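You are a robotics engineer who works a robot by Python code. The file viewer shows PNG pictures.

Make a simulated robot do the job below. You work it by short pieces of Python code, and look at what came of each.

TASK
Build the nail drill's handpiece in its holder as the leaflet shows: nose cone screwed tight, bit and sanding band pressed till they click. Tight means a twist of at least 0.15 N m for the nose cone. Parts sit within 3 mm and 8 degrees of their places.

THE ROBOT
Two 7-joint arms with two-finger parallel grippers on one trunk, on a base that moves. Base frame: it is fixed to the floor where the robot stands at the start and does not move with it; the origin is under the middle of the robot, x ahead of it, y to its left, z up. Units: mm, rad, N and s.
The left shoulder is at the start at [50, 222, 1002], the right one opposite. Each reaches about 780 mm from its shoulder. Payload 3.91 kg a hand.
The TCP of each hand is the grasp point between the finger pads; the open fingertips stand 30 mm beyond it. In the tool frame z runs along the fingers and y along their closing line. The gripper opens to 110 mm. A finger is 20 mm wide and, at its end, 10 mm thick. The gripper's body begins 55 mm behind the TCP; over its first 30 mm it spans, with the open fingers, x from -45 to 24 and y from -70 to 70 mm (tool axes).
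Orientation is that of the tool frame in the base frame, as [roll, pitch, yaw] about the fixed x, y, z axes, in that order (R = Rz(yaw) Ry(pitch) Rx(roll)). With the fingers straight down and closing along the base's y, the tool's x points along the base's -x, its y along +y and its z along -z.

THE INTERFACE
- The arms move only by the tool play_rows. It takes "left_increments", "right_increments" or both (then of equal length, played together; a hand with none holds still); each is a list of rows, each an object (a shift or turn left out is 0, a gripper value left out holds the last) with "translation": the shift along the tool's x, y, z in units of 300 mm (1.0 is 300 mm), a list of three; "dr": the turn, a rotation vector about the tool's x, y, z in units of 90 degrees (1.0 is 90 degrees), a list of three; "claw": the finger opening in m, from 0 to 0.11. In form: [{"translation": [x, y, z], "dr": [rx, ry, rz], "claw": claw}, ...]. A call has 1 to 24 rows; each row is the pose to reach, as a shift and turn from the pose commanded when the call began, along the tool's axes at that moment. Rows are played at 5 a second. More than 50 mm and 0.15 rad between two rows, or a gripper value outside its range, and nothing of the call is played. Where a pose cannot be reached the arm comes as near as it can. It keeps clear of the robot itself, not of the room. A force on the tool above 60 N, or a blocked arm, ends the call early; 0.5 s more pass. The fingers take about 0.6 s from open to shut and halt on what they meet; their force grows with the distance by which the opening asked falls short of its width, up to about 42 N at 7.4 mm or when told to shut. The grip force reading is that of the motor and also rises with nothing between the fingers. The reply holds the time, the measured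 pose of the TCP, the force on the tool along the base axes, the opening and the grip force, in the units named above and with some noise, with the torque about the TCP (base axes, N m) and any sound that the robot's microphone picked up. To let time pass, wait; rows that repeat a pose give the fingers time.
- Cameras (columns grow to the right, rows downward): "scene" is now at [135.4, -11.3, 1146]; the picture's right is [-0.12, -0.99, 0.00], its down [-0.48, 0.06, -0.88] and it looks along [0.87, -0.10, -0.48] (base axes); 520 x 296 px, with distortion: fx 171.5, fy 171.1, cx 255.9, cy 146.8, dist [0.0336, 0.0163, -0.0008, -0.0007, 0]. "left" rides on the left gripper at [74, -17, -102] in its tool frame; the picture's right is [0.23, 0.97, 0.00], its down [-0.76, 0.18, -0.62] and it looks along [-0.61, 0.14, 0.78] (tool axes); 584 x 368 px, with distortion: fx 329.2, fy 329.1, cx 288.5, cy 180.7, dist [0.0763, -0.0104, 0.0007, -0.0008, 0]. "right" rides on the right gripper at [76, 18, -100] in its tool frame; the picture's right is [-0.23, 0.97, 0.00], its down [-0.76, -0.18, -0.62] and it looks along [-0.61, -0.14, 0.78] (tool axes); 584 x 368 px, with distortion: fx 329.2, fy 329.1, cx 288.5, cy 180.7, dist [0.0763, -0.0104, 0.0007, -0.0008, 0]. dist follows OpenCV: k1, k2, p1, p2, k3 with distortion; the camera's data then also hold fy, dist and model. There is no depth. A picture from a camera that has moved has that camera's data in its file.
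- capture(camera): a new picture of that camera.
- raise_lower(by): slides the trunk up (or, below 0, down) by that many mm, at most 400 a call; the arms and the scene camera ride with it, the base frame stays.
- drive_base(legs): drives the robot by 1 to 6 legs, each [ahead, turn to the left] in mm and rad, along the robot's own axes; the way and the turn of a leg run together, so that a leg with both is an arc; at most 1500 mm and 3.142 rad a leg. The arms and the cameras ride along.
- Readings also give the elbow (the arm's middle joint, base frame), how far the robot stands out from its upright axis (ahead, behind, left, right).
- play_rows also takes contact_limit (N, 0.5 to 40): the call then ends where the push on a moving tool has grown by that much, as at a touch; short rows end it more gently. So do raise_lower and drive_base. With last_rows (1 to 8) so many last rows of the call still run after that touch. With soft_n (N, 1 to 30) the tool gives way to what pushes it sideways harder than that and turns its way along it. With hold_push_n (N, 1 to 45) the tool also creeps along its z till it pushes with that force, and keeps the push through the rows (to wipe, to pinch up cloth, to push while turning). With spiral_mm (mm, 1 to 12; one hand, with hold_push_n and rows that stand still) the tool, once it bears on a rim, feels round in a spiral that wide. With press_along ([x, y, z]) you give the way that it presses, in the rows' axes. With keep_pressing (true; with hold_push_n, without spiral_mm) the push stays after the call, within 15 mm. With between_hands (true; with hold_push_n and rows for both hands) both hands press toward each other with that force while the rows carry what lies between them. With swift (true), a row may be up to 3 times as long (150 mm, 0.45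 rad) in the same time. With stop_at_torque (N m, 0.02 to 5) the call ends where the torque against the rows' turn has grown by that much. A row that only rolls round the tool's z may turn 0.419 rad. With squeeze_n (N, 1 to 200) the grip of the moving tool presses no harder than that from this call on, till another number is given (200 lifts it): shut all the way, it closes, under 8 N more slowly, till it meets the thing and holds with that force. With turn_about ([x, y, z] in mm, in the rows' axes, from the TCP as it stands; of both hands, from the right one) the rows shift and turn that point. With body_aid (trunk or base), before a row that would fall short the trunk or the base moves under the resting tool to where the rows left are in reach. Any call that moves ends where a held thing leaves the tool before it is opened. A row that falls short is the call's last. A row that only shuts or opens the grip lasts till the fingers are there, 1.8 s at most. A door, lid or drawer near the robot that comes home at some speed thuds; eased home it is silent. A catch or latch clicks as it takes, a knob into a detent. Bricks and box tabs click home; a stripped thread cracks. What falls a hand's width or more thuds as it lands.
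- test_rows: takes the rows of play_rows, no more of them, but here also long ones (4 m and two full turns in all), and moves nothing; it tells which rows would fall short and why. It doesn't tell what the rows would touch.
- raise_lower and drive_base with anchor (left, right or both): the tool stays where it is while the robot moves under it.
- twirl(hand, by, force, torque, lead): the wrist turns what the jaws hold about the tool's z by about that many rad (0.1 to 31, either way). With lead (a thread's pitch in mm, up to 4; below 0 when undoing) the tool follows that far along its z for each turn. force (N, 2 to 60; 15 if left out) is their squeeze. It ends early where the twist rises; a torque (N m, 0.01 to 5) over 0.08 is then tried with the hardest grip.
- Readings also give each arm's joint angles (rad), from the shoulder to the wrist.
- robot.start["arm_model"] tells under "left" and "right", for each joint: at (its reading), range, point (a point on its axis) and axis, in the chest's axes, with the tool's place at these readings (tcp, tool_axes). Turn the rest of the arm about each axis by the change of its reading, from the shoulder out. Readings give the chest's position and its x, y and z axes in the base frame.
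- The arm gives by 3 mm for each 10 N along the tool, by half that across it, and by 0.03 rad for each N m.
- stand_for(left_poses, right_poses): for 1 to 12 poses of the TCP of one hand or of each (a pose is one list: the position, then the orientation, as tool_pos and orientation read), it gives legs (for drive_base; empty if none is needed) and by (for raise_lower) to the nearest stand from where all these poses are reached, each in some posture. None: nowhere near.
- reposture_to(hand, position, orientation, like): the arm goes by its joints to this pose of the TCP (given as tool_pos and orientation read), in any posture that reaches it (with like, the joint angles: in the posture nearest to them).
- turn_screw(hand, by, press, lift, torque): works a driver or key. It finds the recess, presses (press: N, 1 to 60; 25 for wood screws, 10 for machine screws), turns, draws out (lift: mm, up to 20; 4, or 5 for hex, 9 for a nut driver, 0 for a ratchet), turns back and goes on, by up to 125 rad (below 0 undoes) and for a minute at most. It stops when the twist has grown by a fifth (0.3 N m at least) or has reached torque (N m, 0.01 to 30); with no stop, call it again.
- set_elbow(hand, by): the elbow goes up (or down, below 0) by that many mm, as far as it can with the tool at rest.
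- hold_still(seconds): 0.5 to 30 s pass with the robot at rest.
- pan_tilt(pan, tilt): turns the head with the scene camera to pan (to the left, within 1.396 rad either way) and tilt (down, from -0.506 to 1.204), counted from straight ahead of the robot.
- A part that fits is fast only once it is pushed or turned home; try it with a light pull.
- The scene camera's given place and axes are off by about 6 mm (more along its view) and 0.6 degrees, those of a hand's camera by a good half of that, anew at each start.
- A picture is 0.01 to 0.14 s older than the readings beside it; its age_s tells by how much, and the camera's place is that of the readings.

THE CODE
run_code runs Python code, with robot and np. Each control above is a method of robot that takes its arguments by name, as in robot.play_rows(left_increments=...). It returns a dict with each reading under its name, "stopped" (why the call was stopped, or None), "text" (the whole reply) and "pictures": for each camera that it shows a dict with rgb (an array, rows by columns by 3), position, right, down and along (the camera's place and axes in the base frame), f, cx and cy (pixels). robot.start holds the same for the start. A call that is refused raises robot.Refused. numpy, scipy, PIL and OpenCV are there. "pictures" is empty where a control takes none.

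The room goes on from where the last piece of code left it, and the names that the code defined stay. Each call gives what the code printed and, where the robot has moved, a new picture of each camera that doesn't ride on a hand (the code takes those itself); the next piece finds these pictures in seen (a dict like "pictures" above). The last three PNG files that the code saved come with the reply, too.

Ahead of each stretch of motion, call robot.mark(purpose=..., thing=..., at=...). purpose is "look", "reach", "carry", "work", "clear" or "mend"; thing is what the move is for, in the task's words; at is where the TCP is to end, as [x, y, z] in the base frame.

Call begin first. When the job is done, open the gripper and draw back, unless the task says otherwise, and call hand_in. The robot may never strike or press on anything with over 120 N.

Request:
begin()

```text
The code runs in /workdir/runs/start0.
time: 0.0
left_tool_pos: [378.8, 139.0, 977.1]
left_orientation: [-3.141, -0.001, -3.14]
left_ft_force: [-0.1, -0.1, 1.1]
left_wrist_torque: [-0.02, 0.01, 0.01]
left_finger_gap: 110.1
left_grasp_force: 0.0
left_joint angles: [1.691, 0.637, -1.141, 1.881, -1.306, 2.011, -1.817]
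left_elbow: [298.2, 384.1, 1039.4]
right_tool_pos: [305.8, -460.7, 991.7]
right_orientation: [-3.141, 0.001, -3.14]
right_ft_force: [0.6, 1.1, -0.1]
right_wrist_torque: [0.0, 0.0, 0.01]
right_finger_gap: 110.2
right_grasp_force: 0.1
right_joint angles: [1.751, -0.138, 1.124, 1.812, 1.262, 1.972, 1.363]
right_elbow: [342.5, -198.3, 1063.7]
trunk travel left (down, up): [-244.0, 239.0]
robot x, y, heading: [-2.3, 2.6, -0.002]
stands out: [424.0, 293.0, 453.0, 530.0]
chest position: [-0.0, 1.4, 1001.1]
chest axes: [[1.0, 0.0, 0.0], [0.0, 1.0, 0.0], [0.0, 0.0, 1.0]]
head pan, tilt: [-0.117, 0.501]
at 0 s; pictures: scene
```

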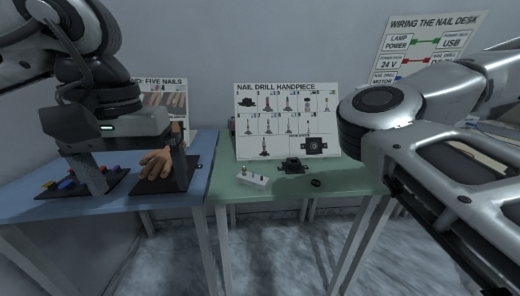

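```python
from PIL import Image
import cv2, json
print(robot.start.keys())
for k,v in robot.start.items():
    if k not in('pictures','text'): print(k,v)
def save(p,name,scale=2,crop=None):
    im=p['rgb'] if isinstance(p,dict) else p
    if crop: im=im[crop[1]:crop[3],crop[0]:crop[2]]
    im=cv2.resize(np.ascontiguousarray(im).astype(np.uint8),None,fx=scale,fy=scale,interpolation=cv2.INTER_CUBIC)
    Image.fromarray(im).save(name)
P={}
for c in ['scene','left','right']:
    r=robot.capture(camera=c); P[c]=r['pictures'][c]
    print({k:v for k,v in P[c].items() if k!='rgb'})
save(P['scene'],'s.png',6,(200,70,400,230)); save(P['left'],'l.png'); save(P['right'],'r.png')
```

```text
dict_keys(['stopped', 'text', 'time', 'left_tool_pos', 'left_orientation', 'left_ft_force', 'left_wrist_torque', 'left_finger_gap', 'left_grasp_force', 'left_joint angles', 'left_elbow', 'right_tool_pos', 'right_orientation', 'right_ft_force', 'right_wrist_torque', 'right_finger_gap', 'right_grasp_force', 'right_joint angles', 'right_elbow', 'trunk travel left (down, up)', 'robot x, y, heading', 'stands out', 'chest position', 'chest axes', 'head pan, tilt', 'pictures', 'arm_model'])
stopped None
time 0.0
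left_tool_pos [378.8, 139.0, 977.1]
left_orientation [-3.141, -0.001, -3.14]
left_ft_force [-0.1, -0.1, 1.1]
left_wrist_torque [-0.02, 0.01, 0.01]
left_finger_gap 110.1
left_grasp_force 0.0
left_joint angles [1.691, 0.637, -1.141, 1.881, -1.306, 2.011, -1.817]
left_elbow [298.2, 384.1, 1039.4]
right_tool_pos [305.8, -460.7, 991.7]
right_orientation [-3.141, 0.001, -3.14]
right_ft_force [0.6, 1.1, -0.1]
right_wrist_torque [0.0, 0.0, 0.01]
right_finger_gap 110.2
right_grasp_force 0.1
right_joint angles [1.751, -0.138, 1.124, 1.812, 1.262, 1.972, 1.363]
right_elbow [342.5, -198.3, 1063.7]
trunk travel left (down, up) [-244.0, 239.0]
robot x, y, heading [-2.3, 2.6, -0.002]
stands out [424.0, 293.0, 453.0, 530.0]
chest position [-0.0, 1.4, 1001.1]
chest axes [[1.0, 0.0, 0.0], [0.0, 1.0, 0.0], [0.0, 0.0, 1.0]]
head pan, tilt [-0.117, 0.501]
arm_model {'left': {'at': [1.6907, 0.63722, -1.14214, 1.88129, -1.30551, 2.00992, -1.81671], 'range': [[-1.15192, 2.96706], [-0.40143, 2.56563], [-2.56563, 2.56563], [0.03491, 2.51327], [-2.86234, 2.86234], [-2.00713, 2.00713], [-3.00197, 3.00197]], 'point': [[50.0, 157.8, 0.0], [50.0, 222.2, 0.0], [121.2, 275.4, 8.6], [297.2, 384.7, 38.2], [335.7, 310.6, 82.1], [378.9, 138.7, 165.4], [378.9, 138.7, 110.4]], 'axis': [[0.0, -1.0, 0.0], [-0.1196, 0.0, 0.9928], [-0.798, -0.5949, -0.0962], [0.3543, -0.334, -0.8734], [-0.2204, 0.8779, -0.4251], [0.9699, 0.2435, 0.0001], [0.0, -0.0001, 1.0]], 'slides': [False, False, False, False, False, False, False], 'tcp': [378.9, 138.7, -24.6], 'tool_axes': [[-1.0, 0.0, 0.0], [0.0, 1.0, 0.0001], [0.0, 0.0001, -1.0]]}, 'right': {'at': [1.75126, -0.13771, 1.12434, 1.8113, 1.26257, 1.97292, 1.36363], 'range': [[-1.15192, 2.96706], [-0.40143, 2.56563], [-2.56563, 2.56563], [0.03491, 2.51327], [-2.86234, 2.86234],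 [-2.00713, 2.00713], [-3.00197, 3.00197]], 'point': [[50.0, -157.8, 0.0], [50.0, -222.2, 0.0], [137.0, -210.0, 15.9], [340.9, -199.2, 61.9], [342.6, -283.8, 103.6], [305.6, -460.1, 180.3], [305.6, -460.2, 125.3]], 'axis': [[0.0, -1.0, 0.0], [0.1795, 0.0, -0.9838], [0.9744, 0.1373, 0.1778], [0.2203, -0.4278, -0.8766], [-0.189, -0.9004, 0.3918], [0.9787, -0.2055, 0.0], [-0.0001, -0.0004, -1.0]], 'slides': [False, False, False, False, False, False, False], 'tcp': [305.6, -460.2, -9.7], 'tool_axes': [[-1.0, -0.0003, 0.0001], [-0.0003, 1.0, -0.0004], [-0.0001, -0.0004, -1.0]]}}
{'position': array([ 135.4,  -11.3, 1146. ]), 'right': array([-0.1173, -0.9931,  0.    ]), 'down': array([-0.4765,  0.0563, -0.8774]), 'along': array([ 0.8713, -0.1029, -0.4798]), 'f': 171.5, 'cx': 255.9, 'cy': 146.8, 'fy': 171.1, 'dist': array([ 0.0336,  0.0163, -0.0008, -0.0007,  0.    ]), 'model': 'radial', 'age_s': 0.027}
{'position': array([ 306.2,  121.1, 1078.5]), 'right': array([-2.269e-01,  9.740e-01,  7.000e-04]), 'down': array([0.7614, 0.1769, 0.6236]), 'along': array([ 0.6072,  0.142 , -0.7817]), 'f': 329.2, 'cx': 288.5, 'cy': 180.7, 'fy': 329.1, 'dist': array([ 0.0763, -0.0104,  0.0007, -0.0008,  0.    ]), 'model': 'radial', 'age_s': 0.022}
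{'position': array([ 229.5, -442.5, 1091.8]), 'right': array([ 2.266e-01,  9.740e-01, -7.000e-04]), 'down': array([ 0.7615, -0.1767,  0.6236]), 'along': array([ 0.6073, -0.1419, -0.7817]), 'f': 329.2, 'cx': 288.5, 'cy': 180.7, 'fy': 329.1, 'dist': array([ 0.0763, -0.0104,  0.0007, -0.0008,  0.    ]), 'model': 'radial', 'age_s': 0.022}
at 0 s; pictures: s.png, l.png, r.png
```

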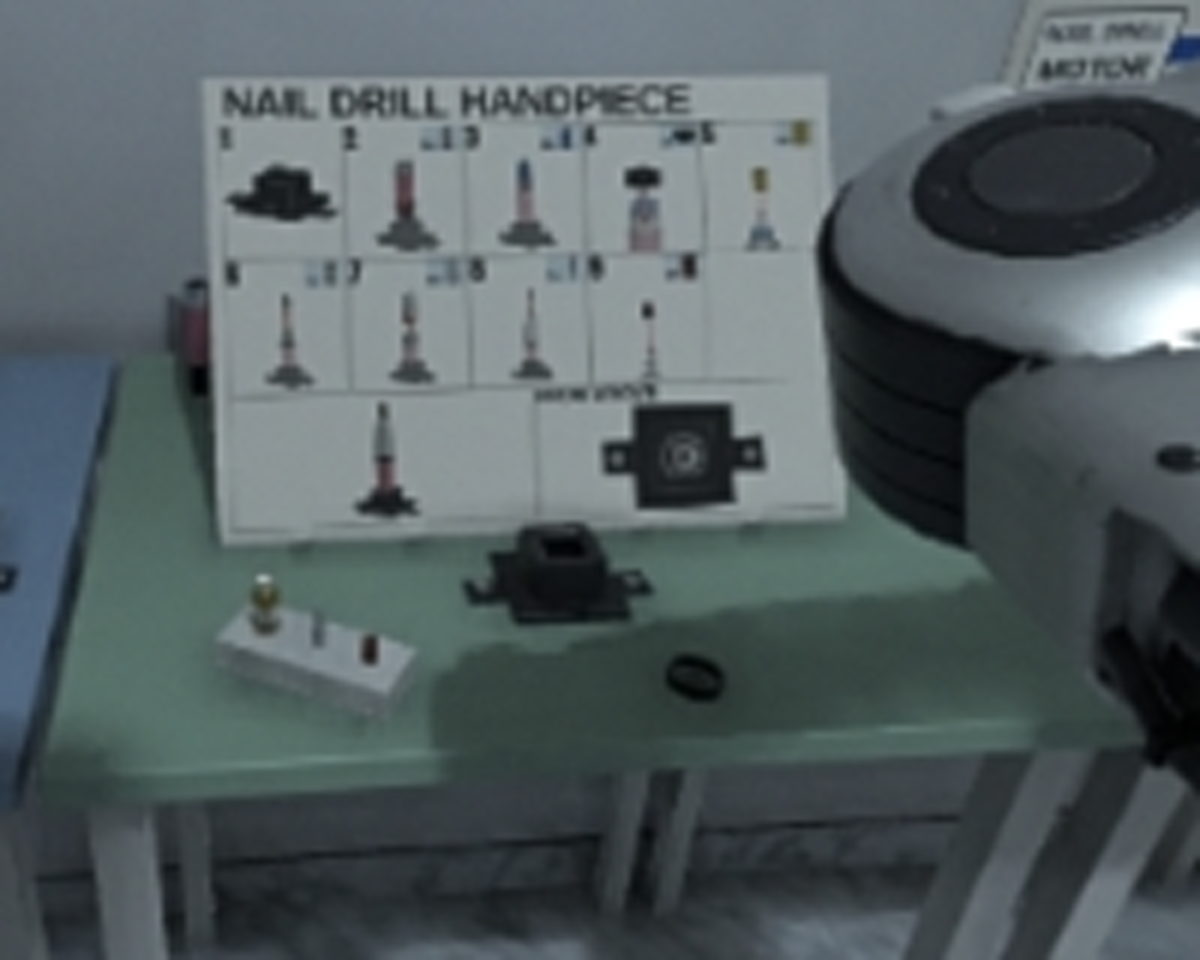

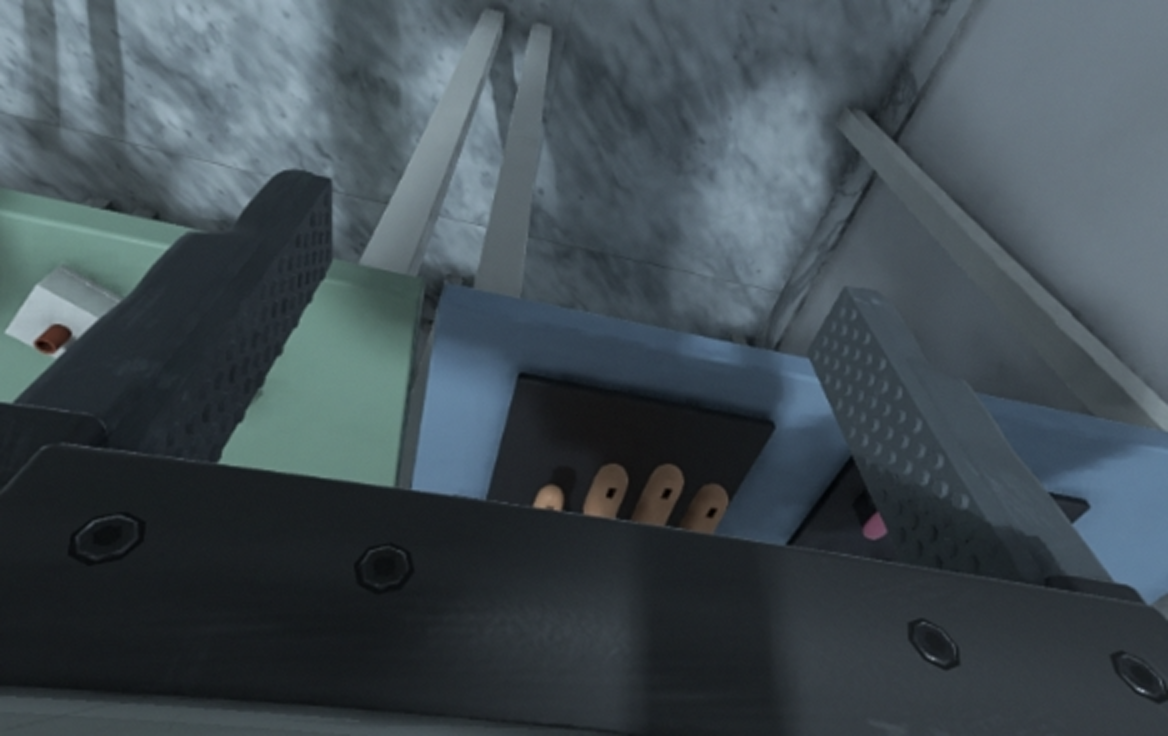

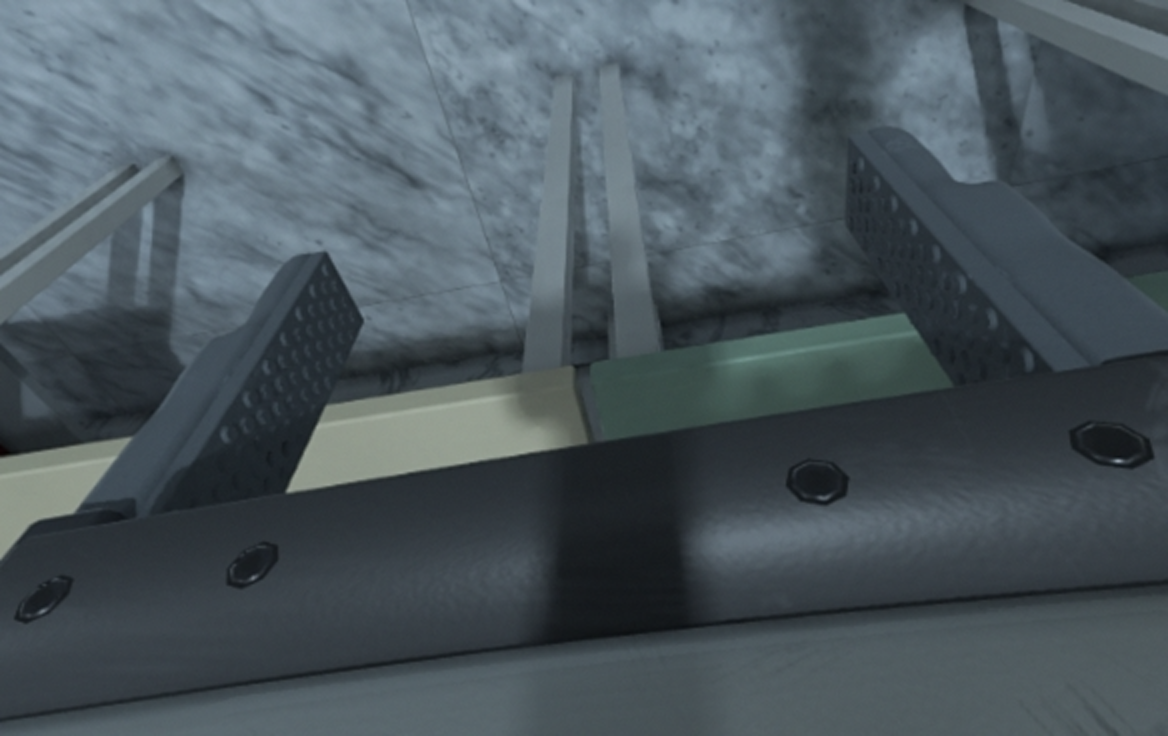

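```python
def cap(c,n=6):
    ps=[robot.capture(camera=c)['pictures'][c] for i in range(n)]
    p=dict(ps[-1]); p['rgb']=np.mean([q['rgb'].astype(float) for q in ps],0)
    for k in ['position','right','down','along']:
        p[k]=np.mean([q[k] for q in ps],0)
    return p
def save(p,name,scale=2,crop=None,gain=1.0,gamma=1.0,rot=False):
    im=p['rgb'] if isinstance(p,dict) else p
    if crop: im=im[crop[1]:crop[3],crop[0]:crop[2]]
    im=cv2.resize(np.ascontiguousarray(im).astype(np.float32),None,fx=scale,fy=scale,interpolation=cv2.INTER_CUBIC)
    im=255*np.clip(im*gain/255,0,1)**gamma
    if rot: im=im[::-1,::-1]
    Image.fromarray(im.astype(np.uint8)).save(name)
S0=cap('scene',12)
save(S0,'s.png',3,gain=1.4); save(S0,'s2.png',12,(220,75,350,170),gain=1.6);save(S0,'s3.png',12,(220,140,350,205),gain=1.6)
print(robot.capture(camera='scene')['text'])
```

```text
taken
at 0 s; pictures: s.png, s2.png, s3.png
```

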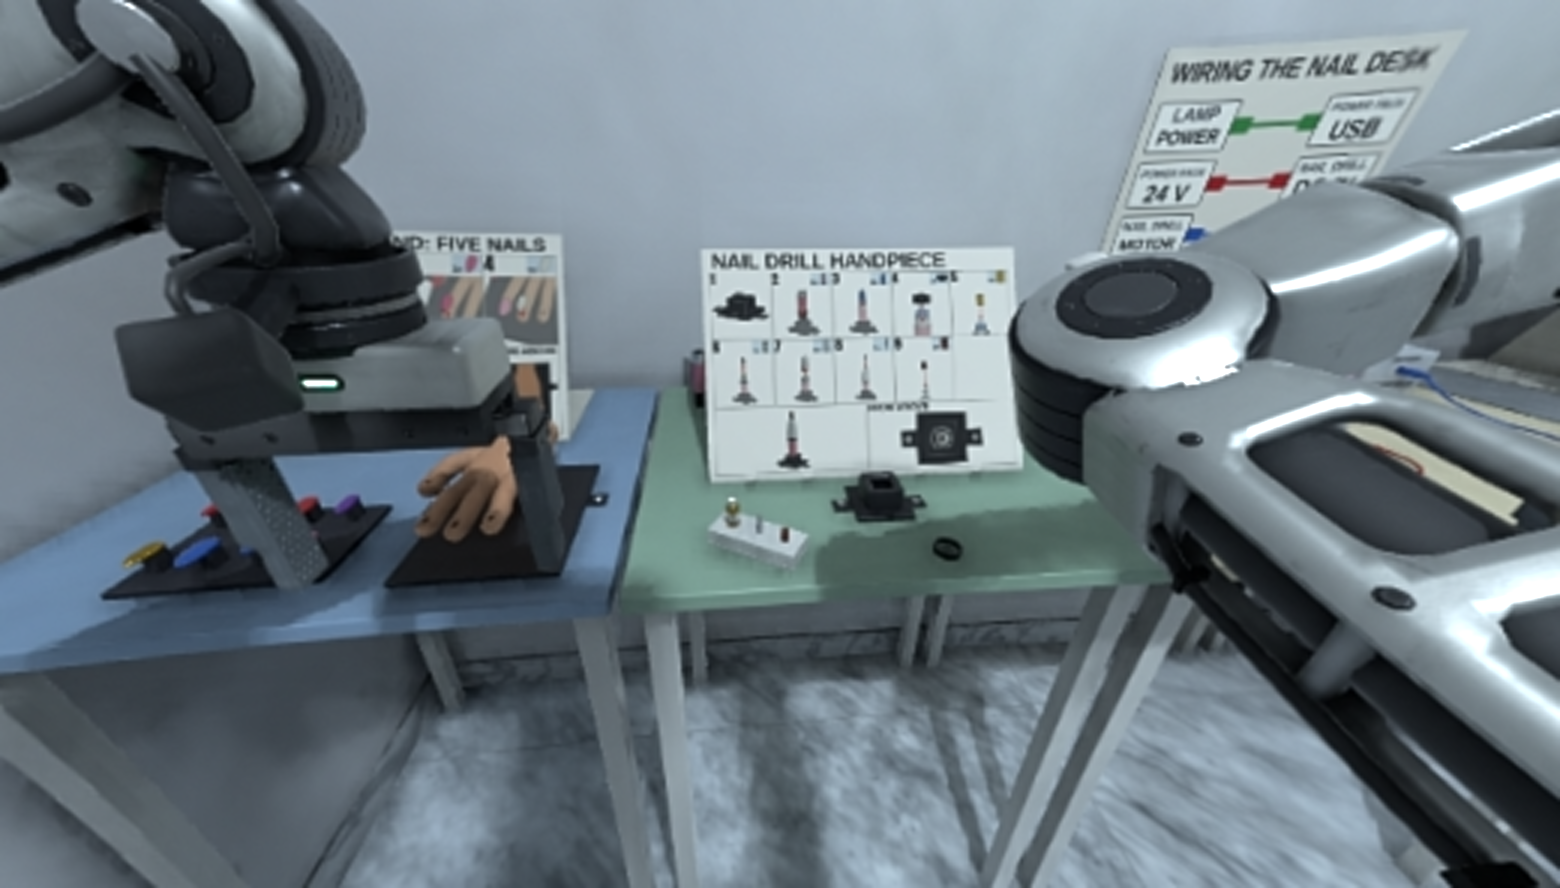

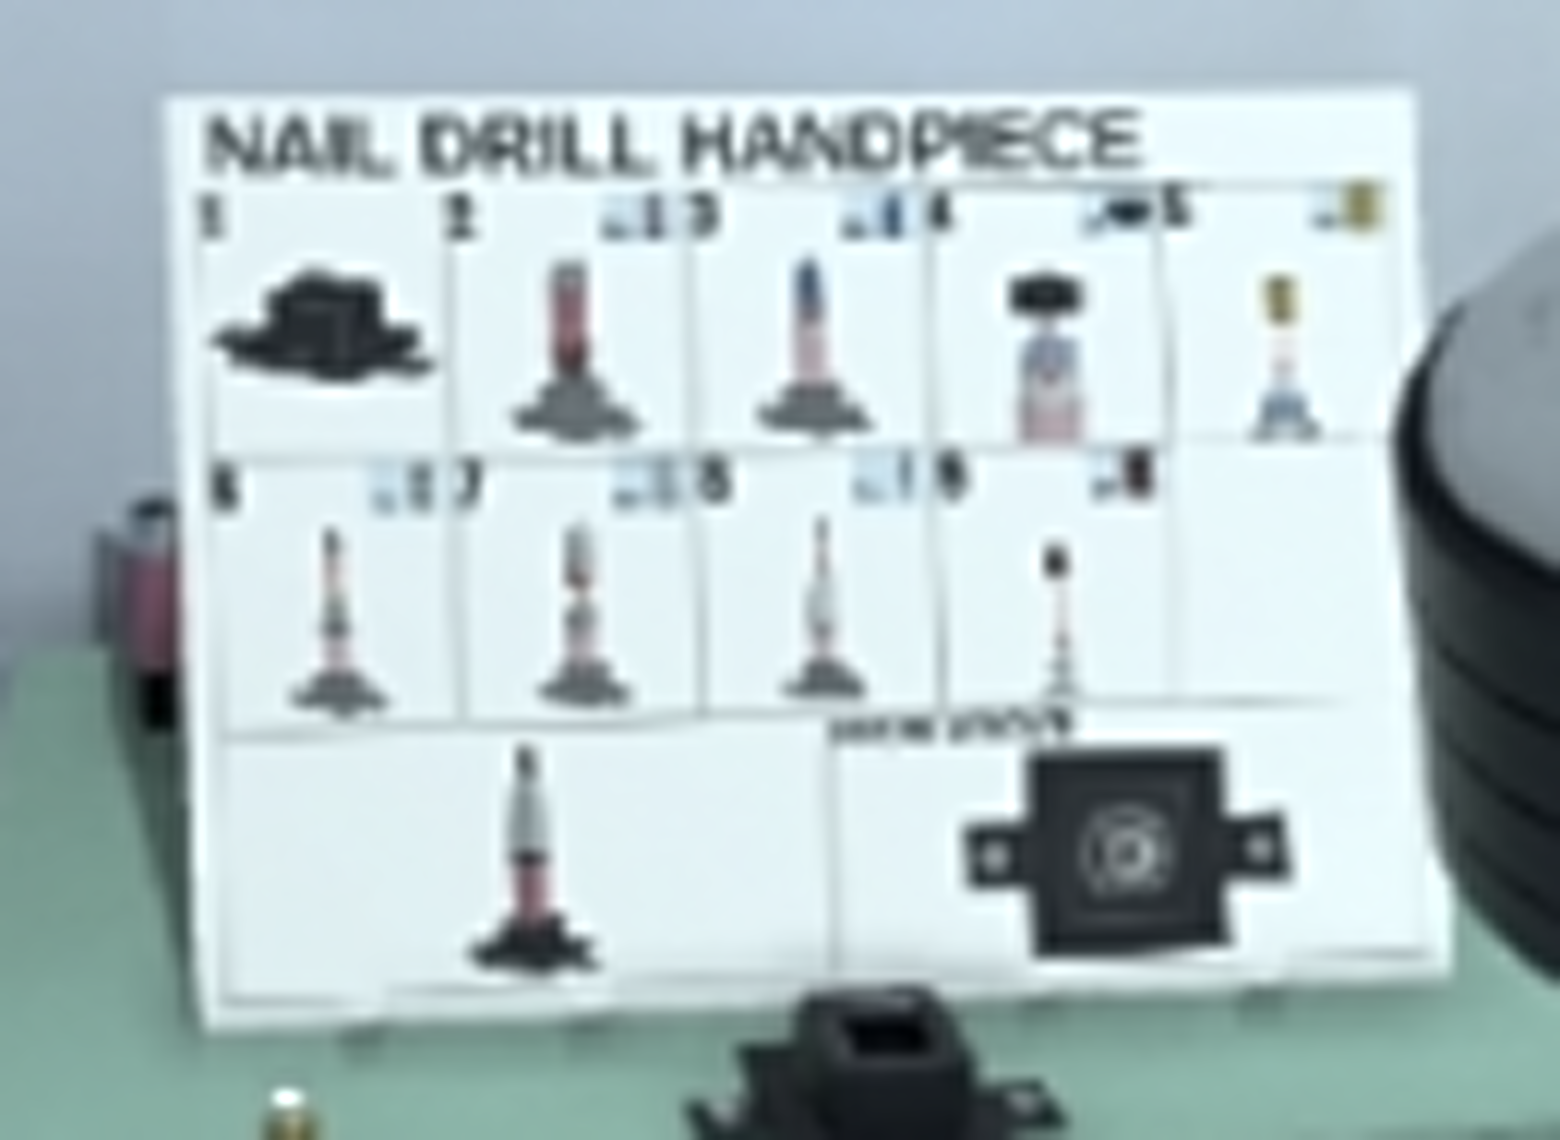

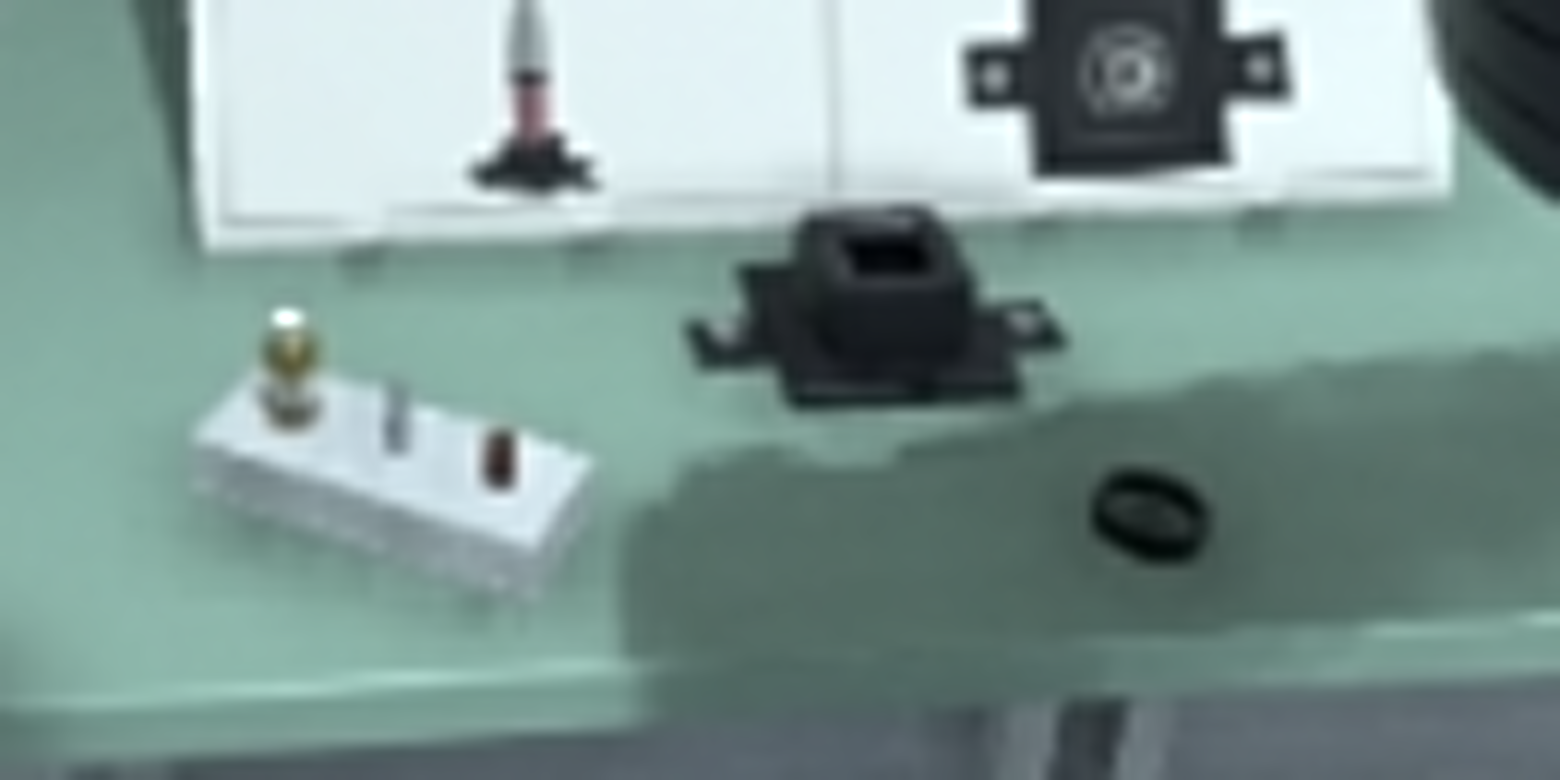

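```python
from scipy.spatial.transform import Rotation as Rot
from scipy.optimize import least_squares
np.set_printoptions(precision=3,suppress=True)
def K(p): return np.array([[p['f'],0,p['cx']],[0,p['fy'],p['cy']],[0,0,1.]])
def Rc(p):
    M=np.array([p['right'],p['down'],p['along']]).T
    u,s,vt=np.linalg.svd(M); return u@vt
def ray(p,u,v):
    x=cv2.undistortPoints(np.array([[[u,v]]],float),K(p),np.array(p['dist']))[0,0]
    d=Rc(p)@np.array([x[0],x[1],1]); return np.array(p['position'],float),d/np.linalg.norm(d)
def onz(p,u,v,z):
    o,d=ray(p,u,v); return o+d*(z-o[2])/d[2]
def proj(p,X):
    X=np.atleast_2d(np.array(X,float)); Y=(X-p['position'])@Rc(p)
    return cv2.projectPoints(Y,np.zeros(3),np.zeros(3),K(p),np.array(p['dist']))[0][:,0]
def tri(*obs):
    A=np.zeros((3,3));b=np.zeros(3);rs=[]
    for p,u,v in obs:
        o,d=ray(p,u,v);M=np.eye(3)-np.outer(d,d);A+=M;b+=M@o;rs.append((o,M))
    X=np.linalg.solve(A,b); return X,[round(float(np.linalg.norm(M@(X-o))),2) for o,M in rs]
def px(x,y,s,c=(0,0)): return (x+.5)/s-.5+c[0],(y+.5)/s-.5+c[1]
L0=P['left'];R0=P['right']
print('band',tri((S0,*px(500,440,12,(220,140))),(L0,*px(45,345,2))))
print('green corner',tri((S0,*px(620,600,3)),(L0,*px(422,290,2))))
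print('blue corner',tri((S0,*px(607,602,3)),(L0,*px(440,298,2))))
print('plate corner',tri((S0,*px(560,572,3)),(L0,*px(520,377,2))))
print('plate corner',tri((S0,*px(387,582,3)),(L0,*px(776,425,2))))
for z in (830,850):
  print(z)
  for n,(x,y) in dict(lfL=(712,484),lfR=(1022,470),holder=(880,508),ring=(948,550),pink=(700,406),backL=(660,390),frontL=(620,600),frontR=(1170,570),block=(760,555)).items():
    print(n,onz(S0,*px(x,y,3),z))
```

```text
band (array([551.54 , -77.721, 816.918]), [3.92, 3.92])
green corner (array([506.583,  85.075, 781.324]), [1.68, 1.68])
blue corner (array([507.117,  95.861, 781.955]), [3.52, 3.52])
plate corner (array([545.768, 145.773, 788.99 ]), [3.23, 3.23])
plate corner (array([551.044, 302.952, 788.437]), [1.25, 1.25])
830
lfL [618.454  -4.942 830.   ]
lfR [ 606.356 -361.02   830.   ]
holder [ 552.956 -176.424  830.   ]
ring [ 482.628 -218.36   830.   ]
pink [828.456   8.038 830.   ]
backL [895.708  69.885 830.   ]
frontL [455.332  72.821 830.   ]
frontR [ 438.32  -395.442  830.   ]
block [495.589 -45.881 830.   ]
850
lfL [587.881  -5.345 850.   ]
lfR [ 576.549 -338.886  850.   ]
holder [ 526.528 -165.973  850.   ]
ring [ 460.651 -205.255  850.   ]
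pink [784.592   6.814 850.   ]
backL [847.588  64.747 850.   ]
frontL [435.083  67.497 850.   ]
frontR [ 419.148 -371.129  850.   ]
block [472.792 -43.692 850.   ]
at 0 s; pictures: none, as the robot has not moved
```

```python
robot.mark(purpose='look',thing='handpiece parts on the table',at=[306,-461,1192])
r=robot.raise_lower(by=200);print(r['text'])
S1=cap('scene',12);L1=cap('left');R1=cap('right')
save(S1,'s.png',3,gain=1.4); save(L1,'l.png',2,gain=1.3,rot=True);save(R1,'r.png',2,gain=1.3,rot=True)
```

```text
time: 3.0
left_tool_pos: [378.1, 139.4, 1176.0]
left_orientation: [-3.141, -0.001, -3.14]
left_ft_force: [-0.8, -0.7, 0.2]
left_wrist_torque: [-0.02, 0.01, 0.01]
left_finger_gap: 110.1
left_grasp_force: 0.1
left_joint angles: [1.688, 0.637, -1.14, 1.883, -1.307, 2.011, -1.815]
left_elbow: [297.1, 385.7, 1239.1]
right_tool_pos: [306.0, -460.3, 1191.0]
right_orientation: [-3.141, 0.001, -3.14]
right_ft_force: [-0.2, -0.4, -0.5]
right_wrist_torque: [0.01, -0.03, 0.01]
right_finger_gap: 110.2
right_grasp_force: 0.0
right_joint angles: [1.756, -0.141, 1.131, 1.812, 1.258, 1.967, 1.367]
right_elbow: [343.3, -197.1, 1267.4]
trunk travel left (down, up): [-444.0, 39.0]
robot x, y, heading: [-2.3, 2.6, -0.002]
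stands out: [424.0, 293.0, 453.0, 530.0]
chest position: [-1.4, 0.0, 1201.0]
chest axes: [[1.0, 0.0, 0.0], [0.0, 1.0, 0.0], [0.0, 0.0, 1.0]]
head pan, tilt: [-0.117, 0.501]
at 3 s; pictures: scene, s.png, l.png, r.png
```

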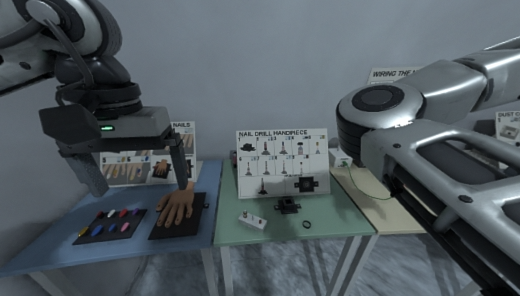

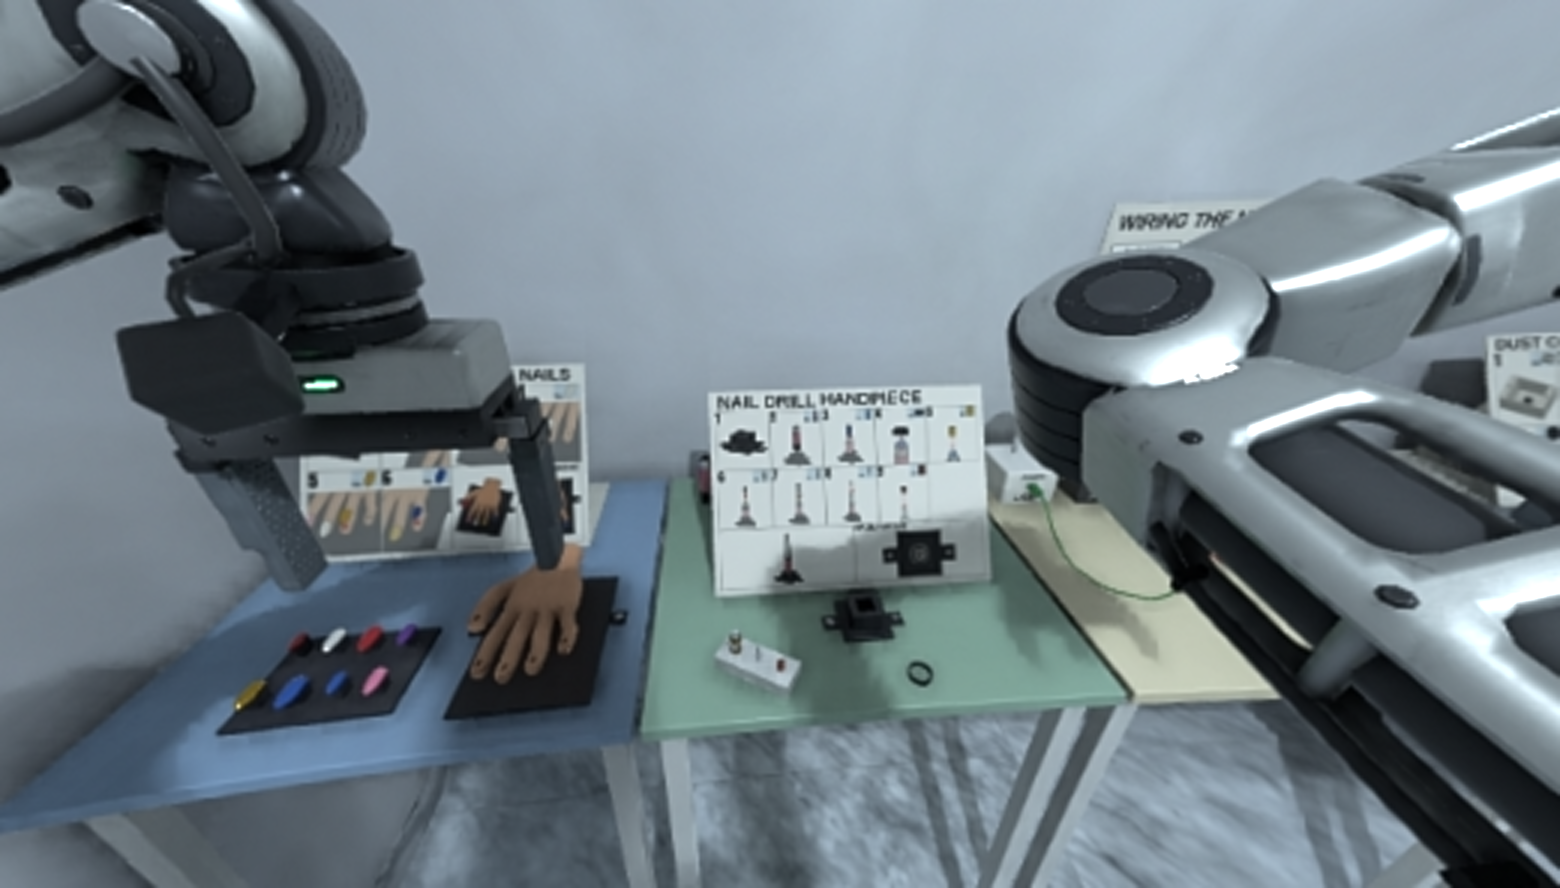

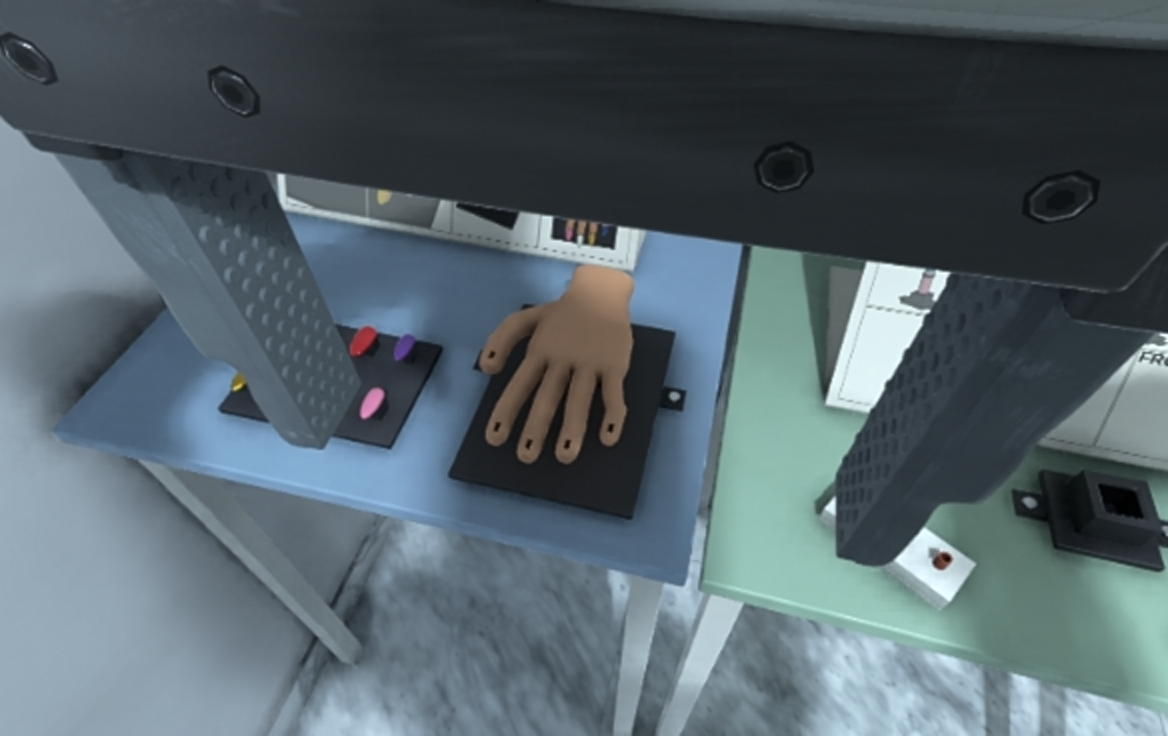

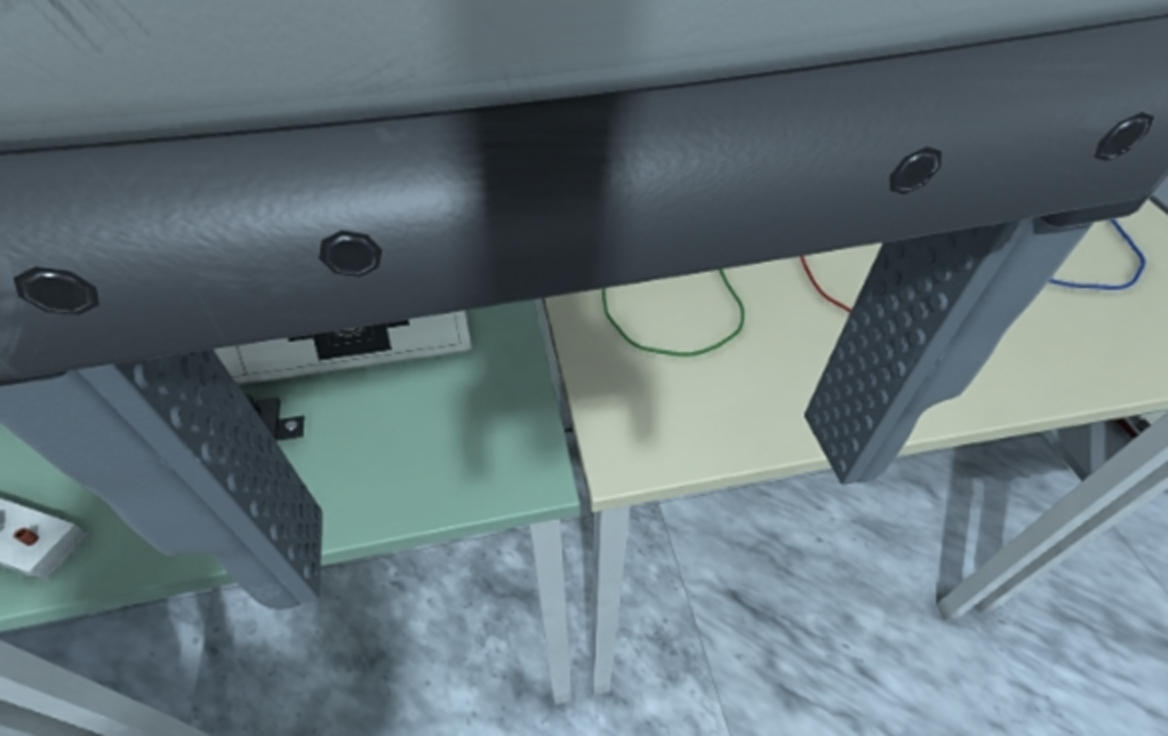

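```python
def pr(x,y,s=2,c=(0,0,584,368)):  # pixel from a 180deg rotated crop
    W=(c[2]-c[0])*s;H=(c[3]-c[1])*s
    return px(W-1-x,H-1-y,s,c[:2])
print('TL',tri((S0,*px(702,249,3)),(S1,*px(708,393,3))))
print('TR',tri((S0,*px(1014,247,3)),(S1,*px(982,385,3))))
print('BL',tri((S0,*px(711,483,3)),(S1,*px(717,597,3)),(L1,*pr(825,404))))
print('BR',tri((S0,*px(1022,469,3)),(S1,*px(991,581,3)),(R1,*pr(472,349))))
print('band',tri((R1,*pr(20,535)),(L1,*pr(946,560))))
print('screwR',tri((R1,*pr(291,427)),(S1,*px(896,617,3))))
print('screwL',tri((L1,*pr(1030,503)),(S1,*px(830,622,3))))
print('table FL',tri((L1,*pr(703,580)),(S1,*px(642,730,3))))
print('table FR',tri((R1,*pr(579,504)),(S1,*px(1127,697,3))))
print('pink top',tri((S0,*px(150,510,12,(220,75))),(S1,*px(703,457,3))))
print('back L',tri((S0,*px(661,389,3)),(S1,*px(671,478,3))))
print('back L',onz(S1,*px(671,478,3),780),'pink bottom',onz(S1,*px(707,504,3),780))
save(S1,'s2.png',12,(220,120,350,205),gain=1.6)
```

```text
TL (array([ 841.686,   -6.64 , 1044.375]), [2.04, 2.04])
TR (array([ 834.868, -426.429, 1038.797]), [0.68, 0.68])
BL (array([696.397,  -3.968, 783.306]), [2.54, 3.48, 5.84])
BR (array([ 690.25 , -422.955,  773.834]), [1.31, 1.65, 0.55])
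band (array([547.86 , -81.569, 818.513]), [3.75, 3.75])
screwR (array([ 630.332, -250.593,  778.092]), [1.09, 1.09])
screwL (array([ 621.866, -154.074,  798.548]), [5.2, 5.2])
table FL (array([503.462,  83.216, 792.203]), [4.28, 4.28])
table FR (array([ 498.366, -494.195,  762.139]), [0.65, 0.65])
pink top (array([957.451,  11.384, 868.477]), [1.38, 1.38])
back L (array([1055.52 ,   84.625,  765.538]), [0.27, 0.27])
back L [1032.631   81.974  780.   ] pink bottom [933.537  10.808 780.   ]
at 3 s; pictures: s2.png
```

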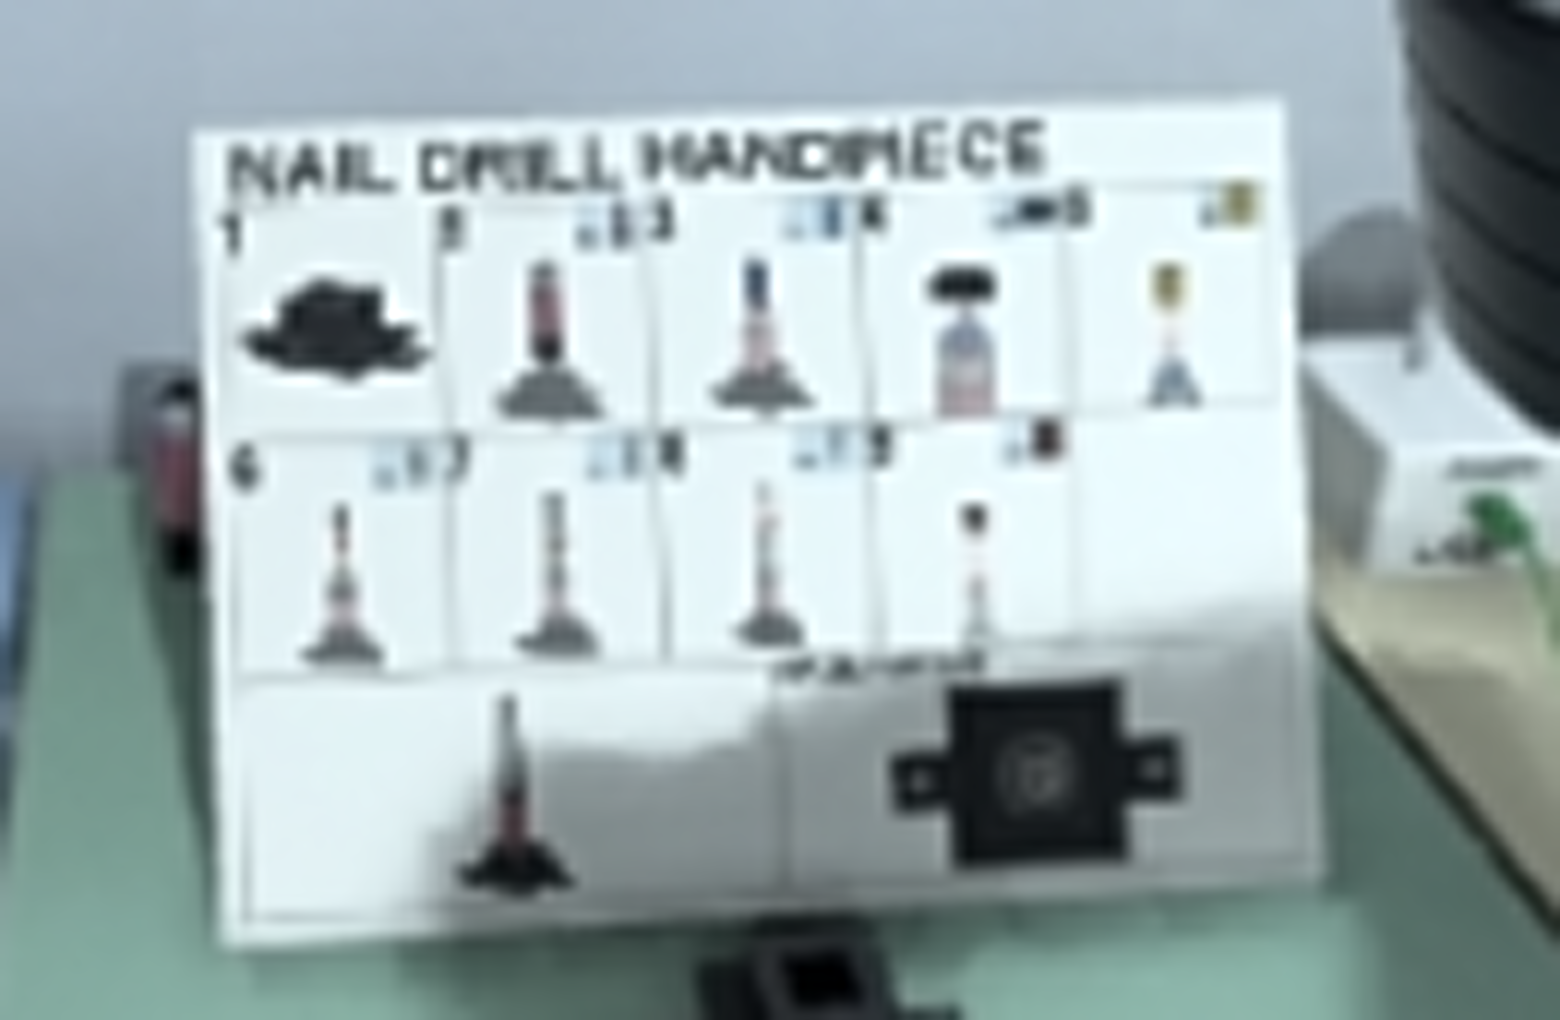

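```python
robot.mark(purpose='look',thing='table and its legs',at=[378,139,1176])
r=robot.pan_tilt(pan=-0.2,tilt=0.95)
S2=cap('scene',8)
save(S2,'s.png',3,gain=1.4)
for (x,y) in [(700,680),(905,667),(933,667),(700,660),(455,712)]: print(onz(S0,*px(x,y,3),0))
for (x,y) in [(492,12),(541,28)]: print(onz(L0,*px(x,y,2),0))
for (x,y) in [(565,78),(610,68)]: print(onz(R0,*px(x,y,2),0))
print(robot.stand_for(left_poses=[[945,11,850,np.pi,0,np.pi]])['text'])
print(robot.stand_for(right_poses=[[945,11,850,np.pi,0,np.pi]])['text'])
print(robot.stand_for(left_poses=[[945,-200,820,np.pi,0,np.pi]])['text'])
```

```text
[999.592  59.239   0.   ]
[ 976.408 -462.331    0.   ]
[ 968.803 -533.365    0.   ]
[1058.059   59.383    0.   ]
[992.549 623.184   0.   ]
[539.36   49.104   0.   ]
[543.03  122.051   0.   ]
[ 520.055 -530.818    0.   ]
[ 521.84  -459.505    0.   ]
legs: [[0.0, -0.644], [375.0, 0.0], [0.0, -0.403]]
by: -100.0
legs: [[0.0, -0.644], [375.0, 0.0], [0.0, 2.215]]
by: -100.0
legs: [[0.0, -0.644], [375.0, 0.0], [0.0, -0.403]]
by: -100.0
at 4 s; pictures: scene, s.png
```

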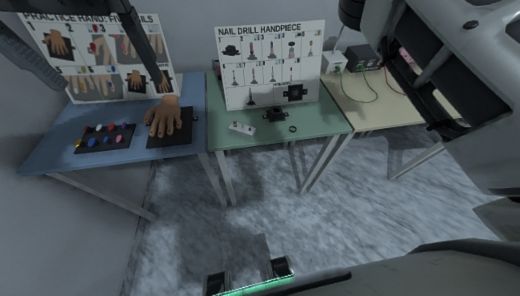

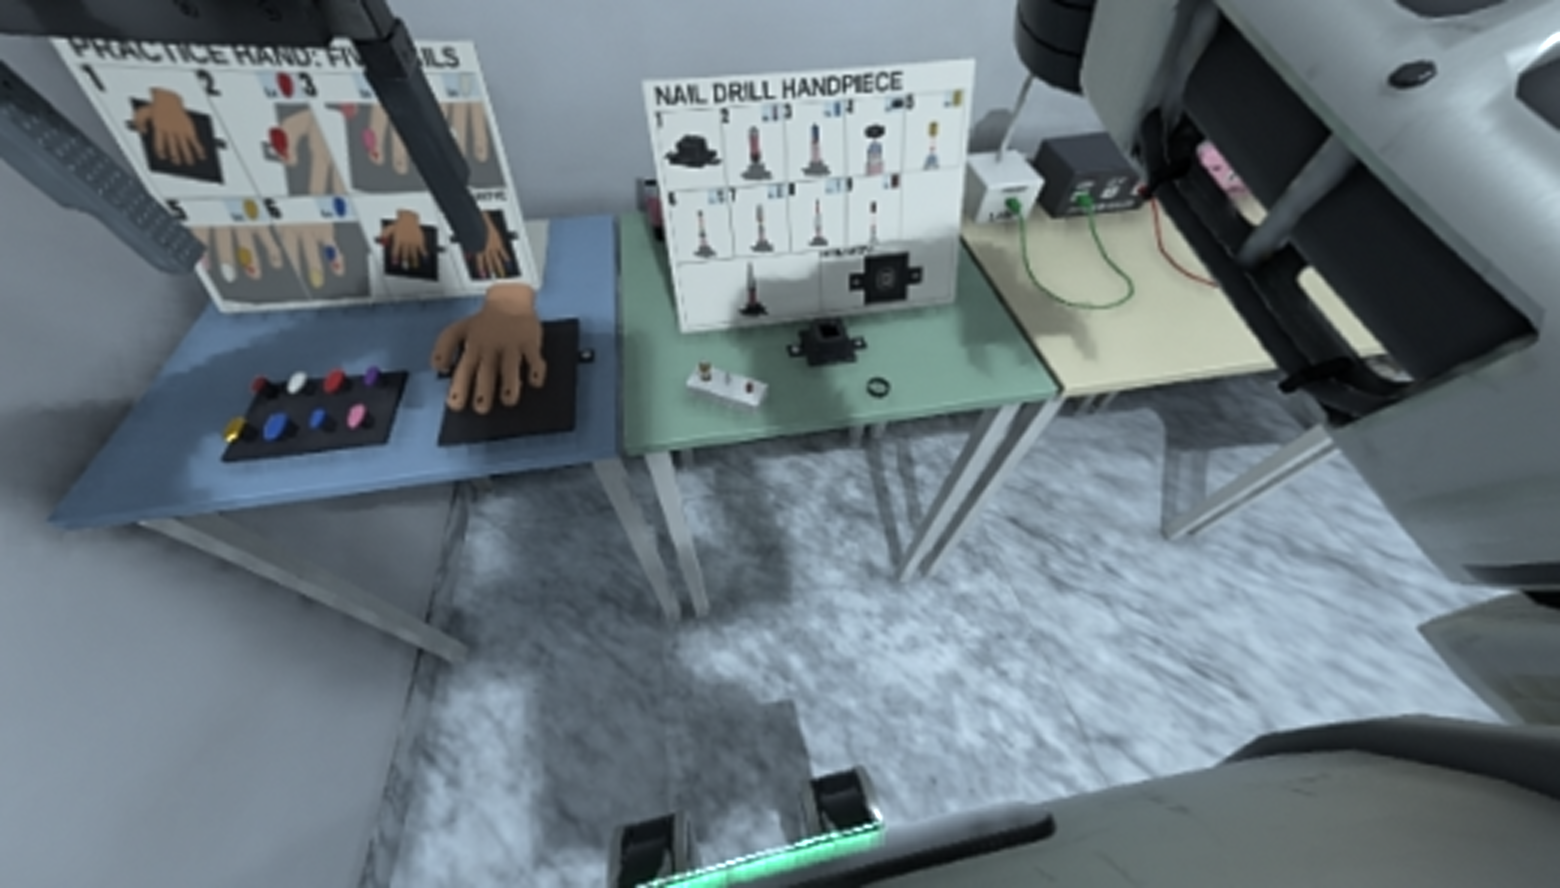

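```python
for z in (80,160):
  for (x,y) in [(615,830),(688,812),(808,780),(868,766)]: print(onz(S2,*px(x,y,3),z))
print('wall',onz(S2,*px(365,860,3),0),onz(S2,*px(440,570,3),0))
AM=robot.start['arm_model']
ST={}
def upd(r):
    for k,v in r.items():
        if k not in('pictures',): ST[k]=v
    return r
upd(r)
def rpy(o): return Rot.from_euler('xyz',o).as_matrix()
def pose(h): return np.array(ST[h+'_tool_pos'],float),rpy(ST[h+'_orientation'])
def chest(): return np.array(ST['chest position'],float),np.array(ST['chest axes'],float).T
def fk(h,q,ch=None):
    m=AM[h];c,Rch=ch if ch is not None else chest()
    R=np.eye(3);t=np.zeros(3);pts=[]
    for i in range(7):
        p=np.array(m['point'][i]);a=np.array(m['axis'][i]);a=a/np.linalg.norm(a)
        pts.append(R@p+t)
        Ri=Rot.from_rotvec(a*(q[i]-m['at'][i])).as_matrix()
        t=t+R@(p-Ri@p);R=R@Ri
    tcp=R@np.array(m['tcp'])+t;Rt=R@np.array(m['tool_axes']).T
    return c+Rch@tcp,Rch@Rt,np.array(pts)@Rch.T+c
for h in('left','right'):
    print(fk(h,ST[h+'_joint angles'])[:2],pose(h))
save(S2,'s2.png',14,(200,40,250,100),gain=1.8)
```

```text
[153.313 269.731  80.   ]
[150.844 134.179  80.   ]
[ 152.76  -102.087   80.   ]
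[ 151.695 -225.143   80.   ]
[150.788 251.157 160.   ]
[148.481 124.445 160.   ]
[150.272 -96.414 160.   ]
[ 149.276 -211.446  160.   ]
wall [220.394 745.426   0.   ] [794.646 720.567  -0.   ]
(array([ 377.638,  138.979, 1176.088]), array([[-1.   , -0.002, -0.001],
       [-0.002,  1.   ,  0.001],
       [ 0.001,  0.001, -1.   ]])) (array([ 378. ,  138.7, 1176.9]), array([[-1.   , -0.002, -0.001],
       [-0.002,  1.   , -0.001],
       [ 0.001, -0.001, -1.   ]]))
(array([ 304.141, -459.913, 1190.824]), array([[-1.   ,  0.001, -0.001],
       [ 0.001,  1.   ,  0.001],
       [ 0.001,  0.001, -1.   ]])) (array([ 305.9, -460.5, 1191.5]), array([[-1.   , -0.002,  0.001],
       [-0.002,  1.   , -0.001],
       [-0.001, -0.001, -1.   ]]))
at 4 s; pictures: s2.png
```

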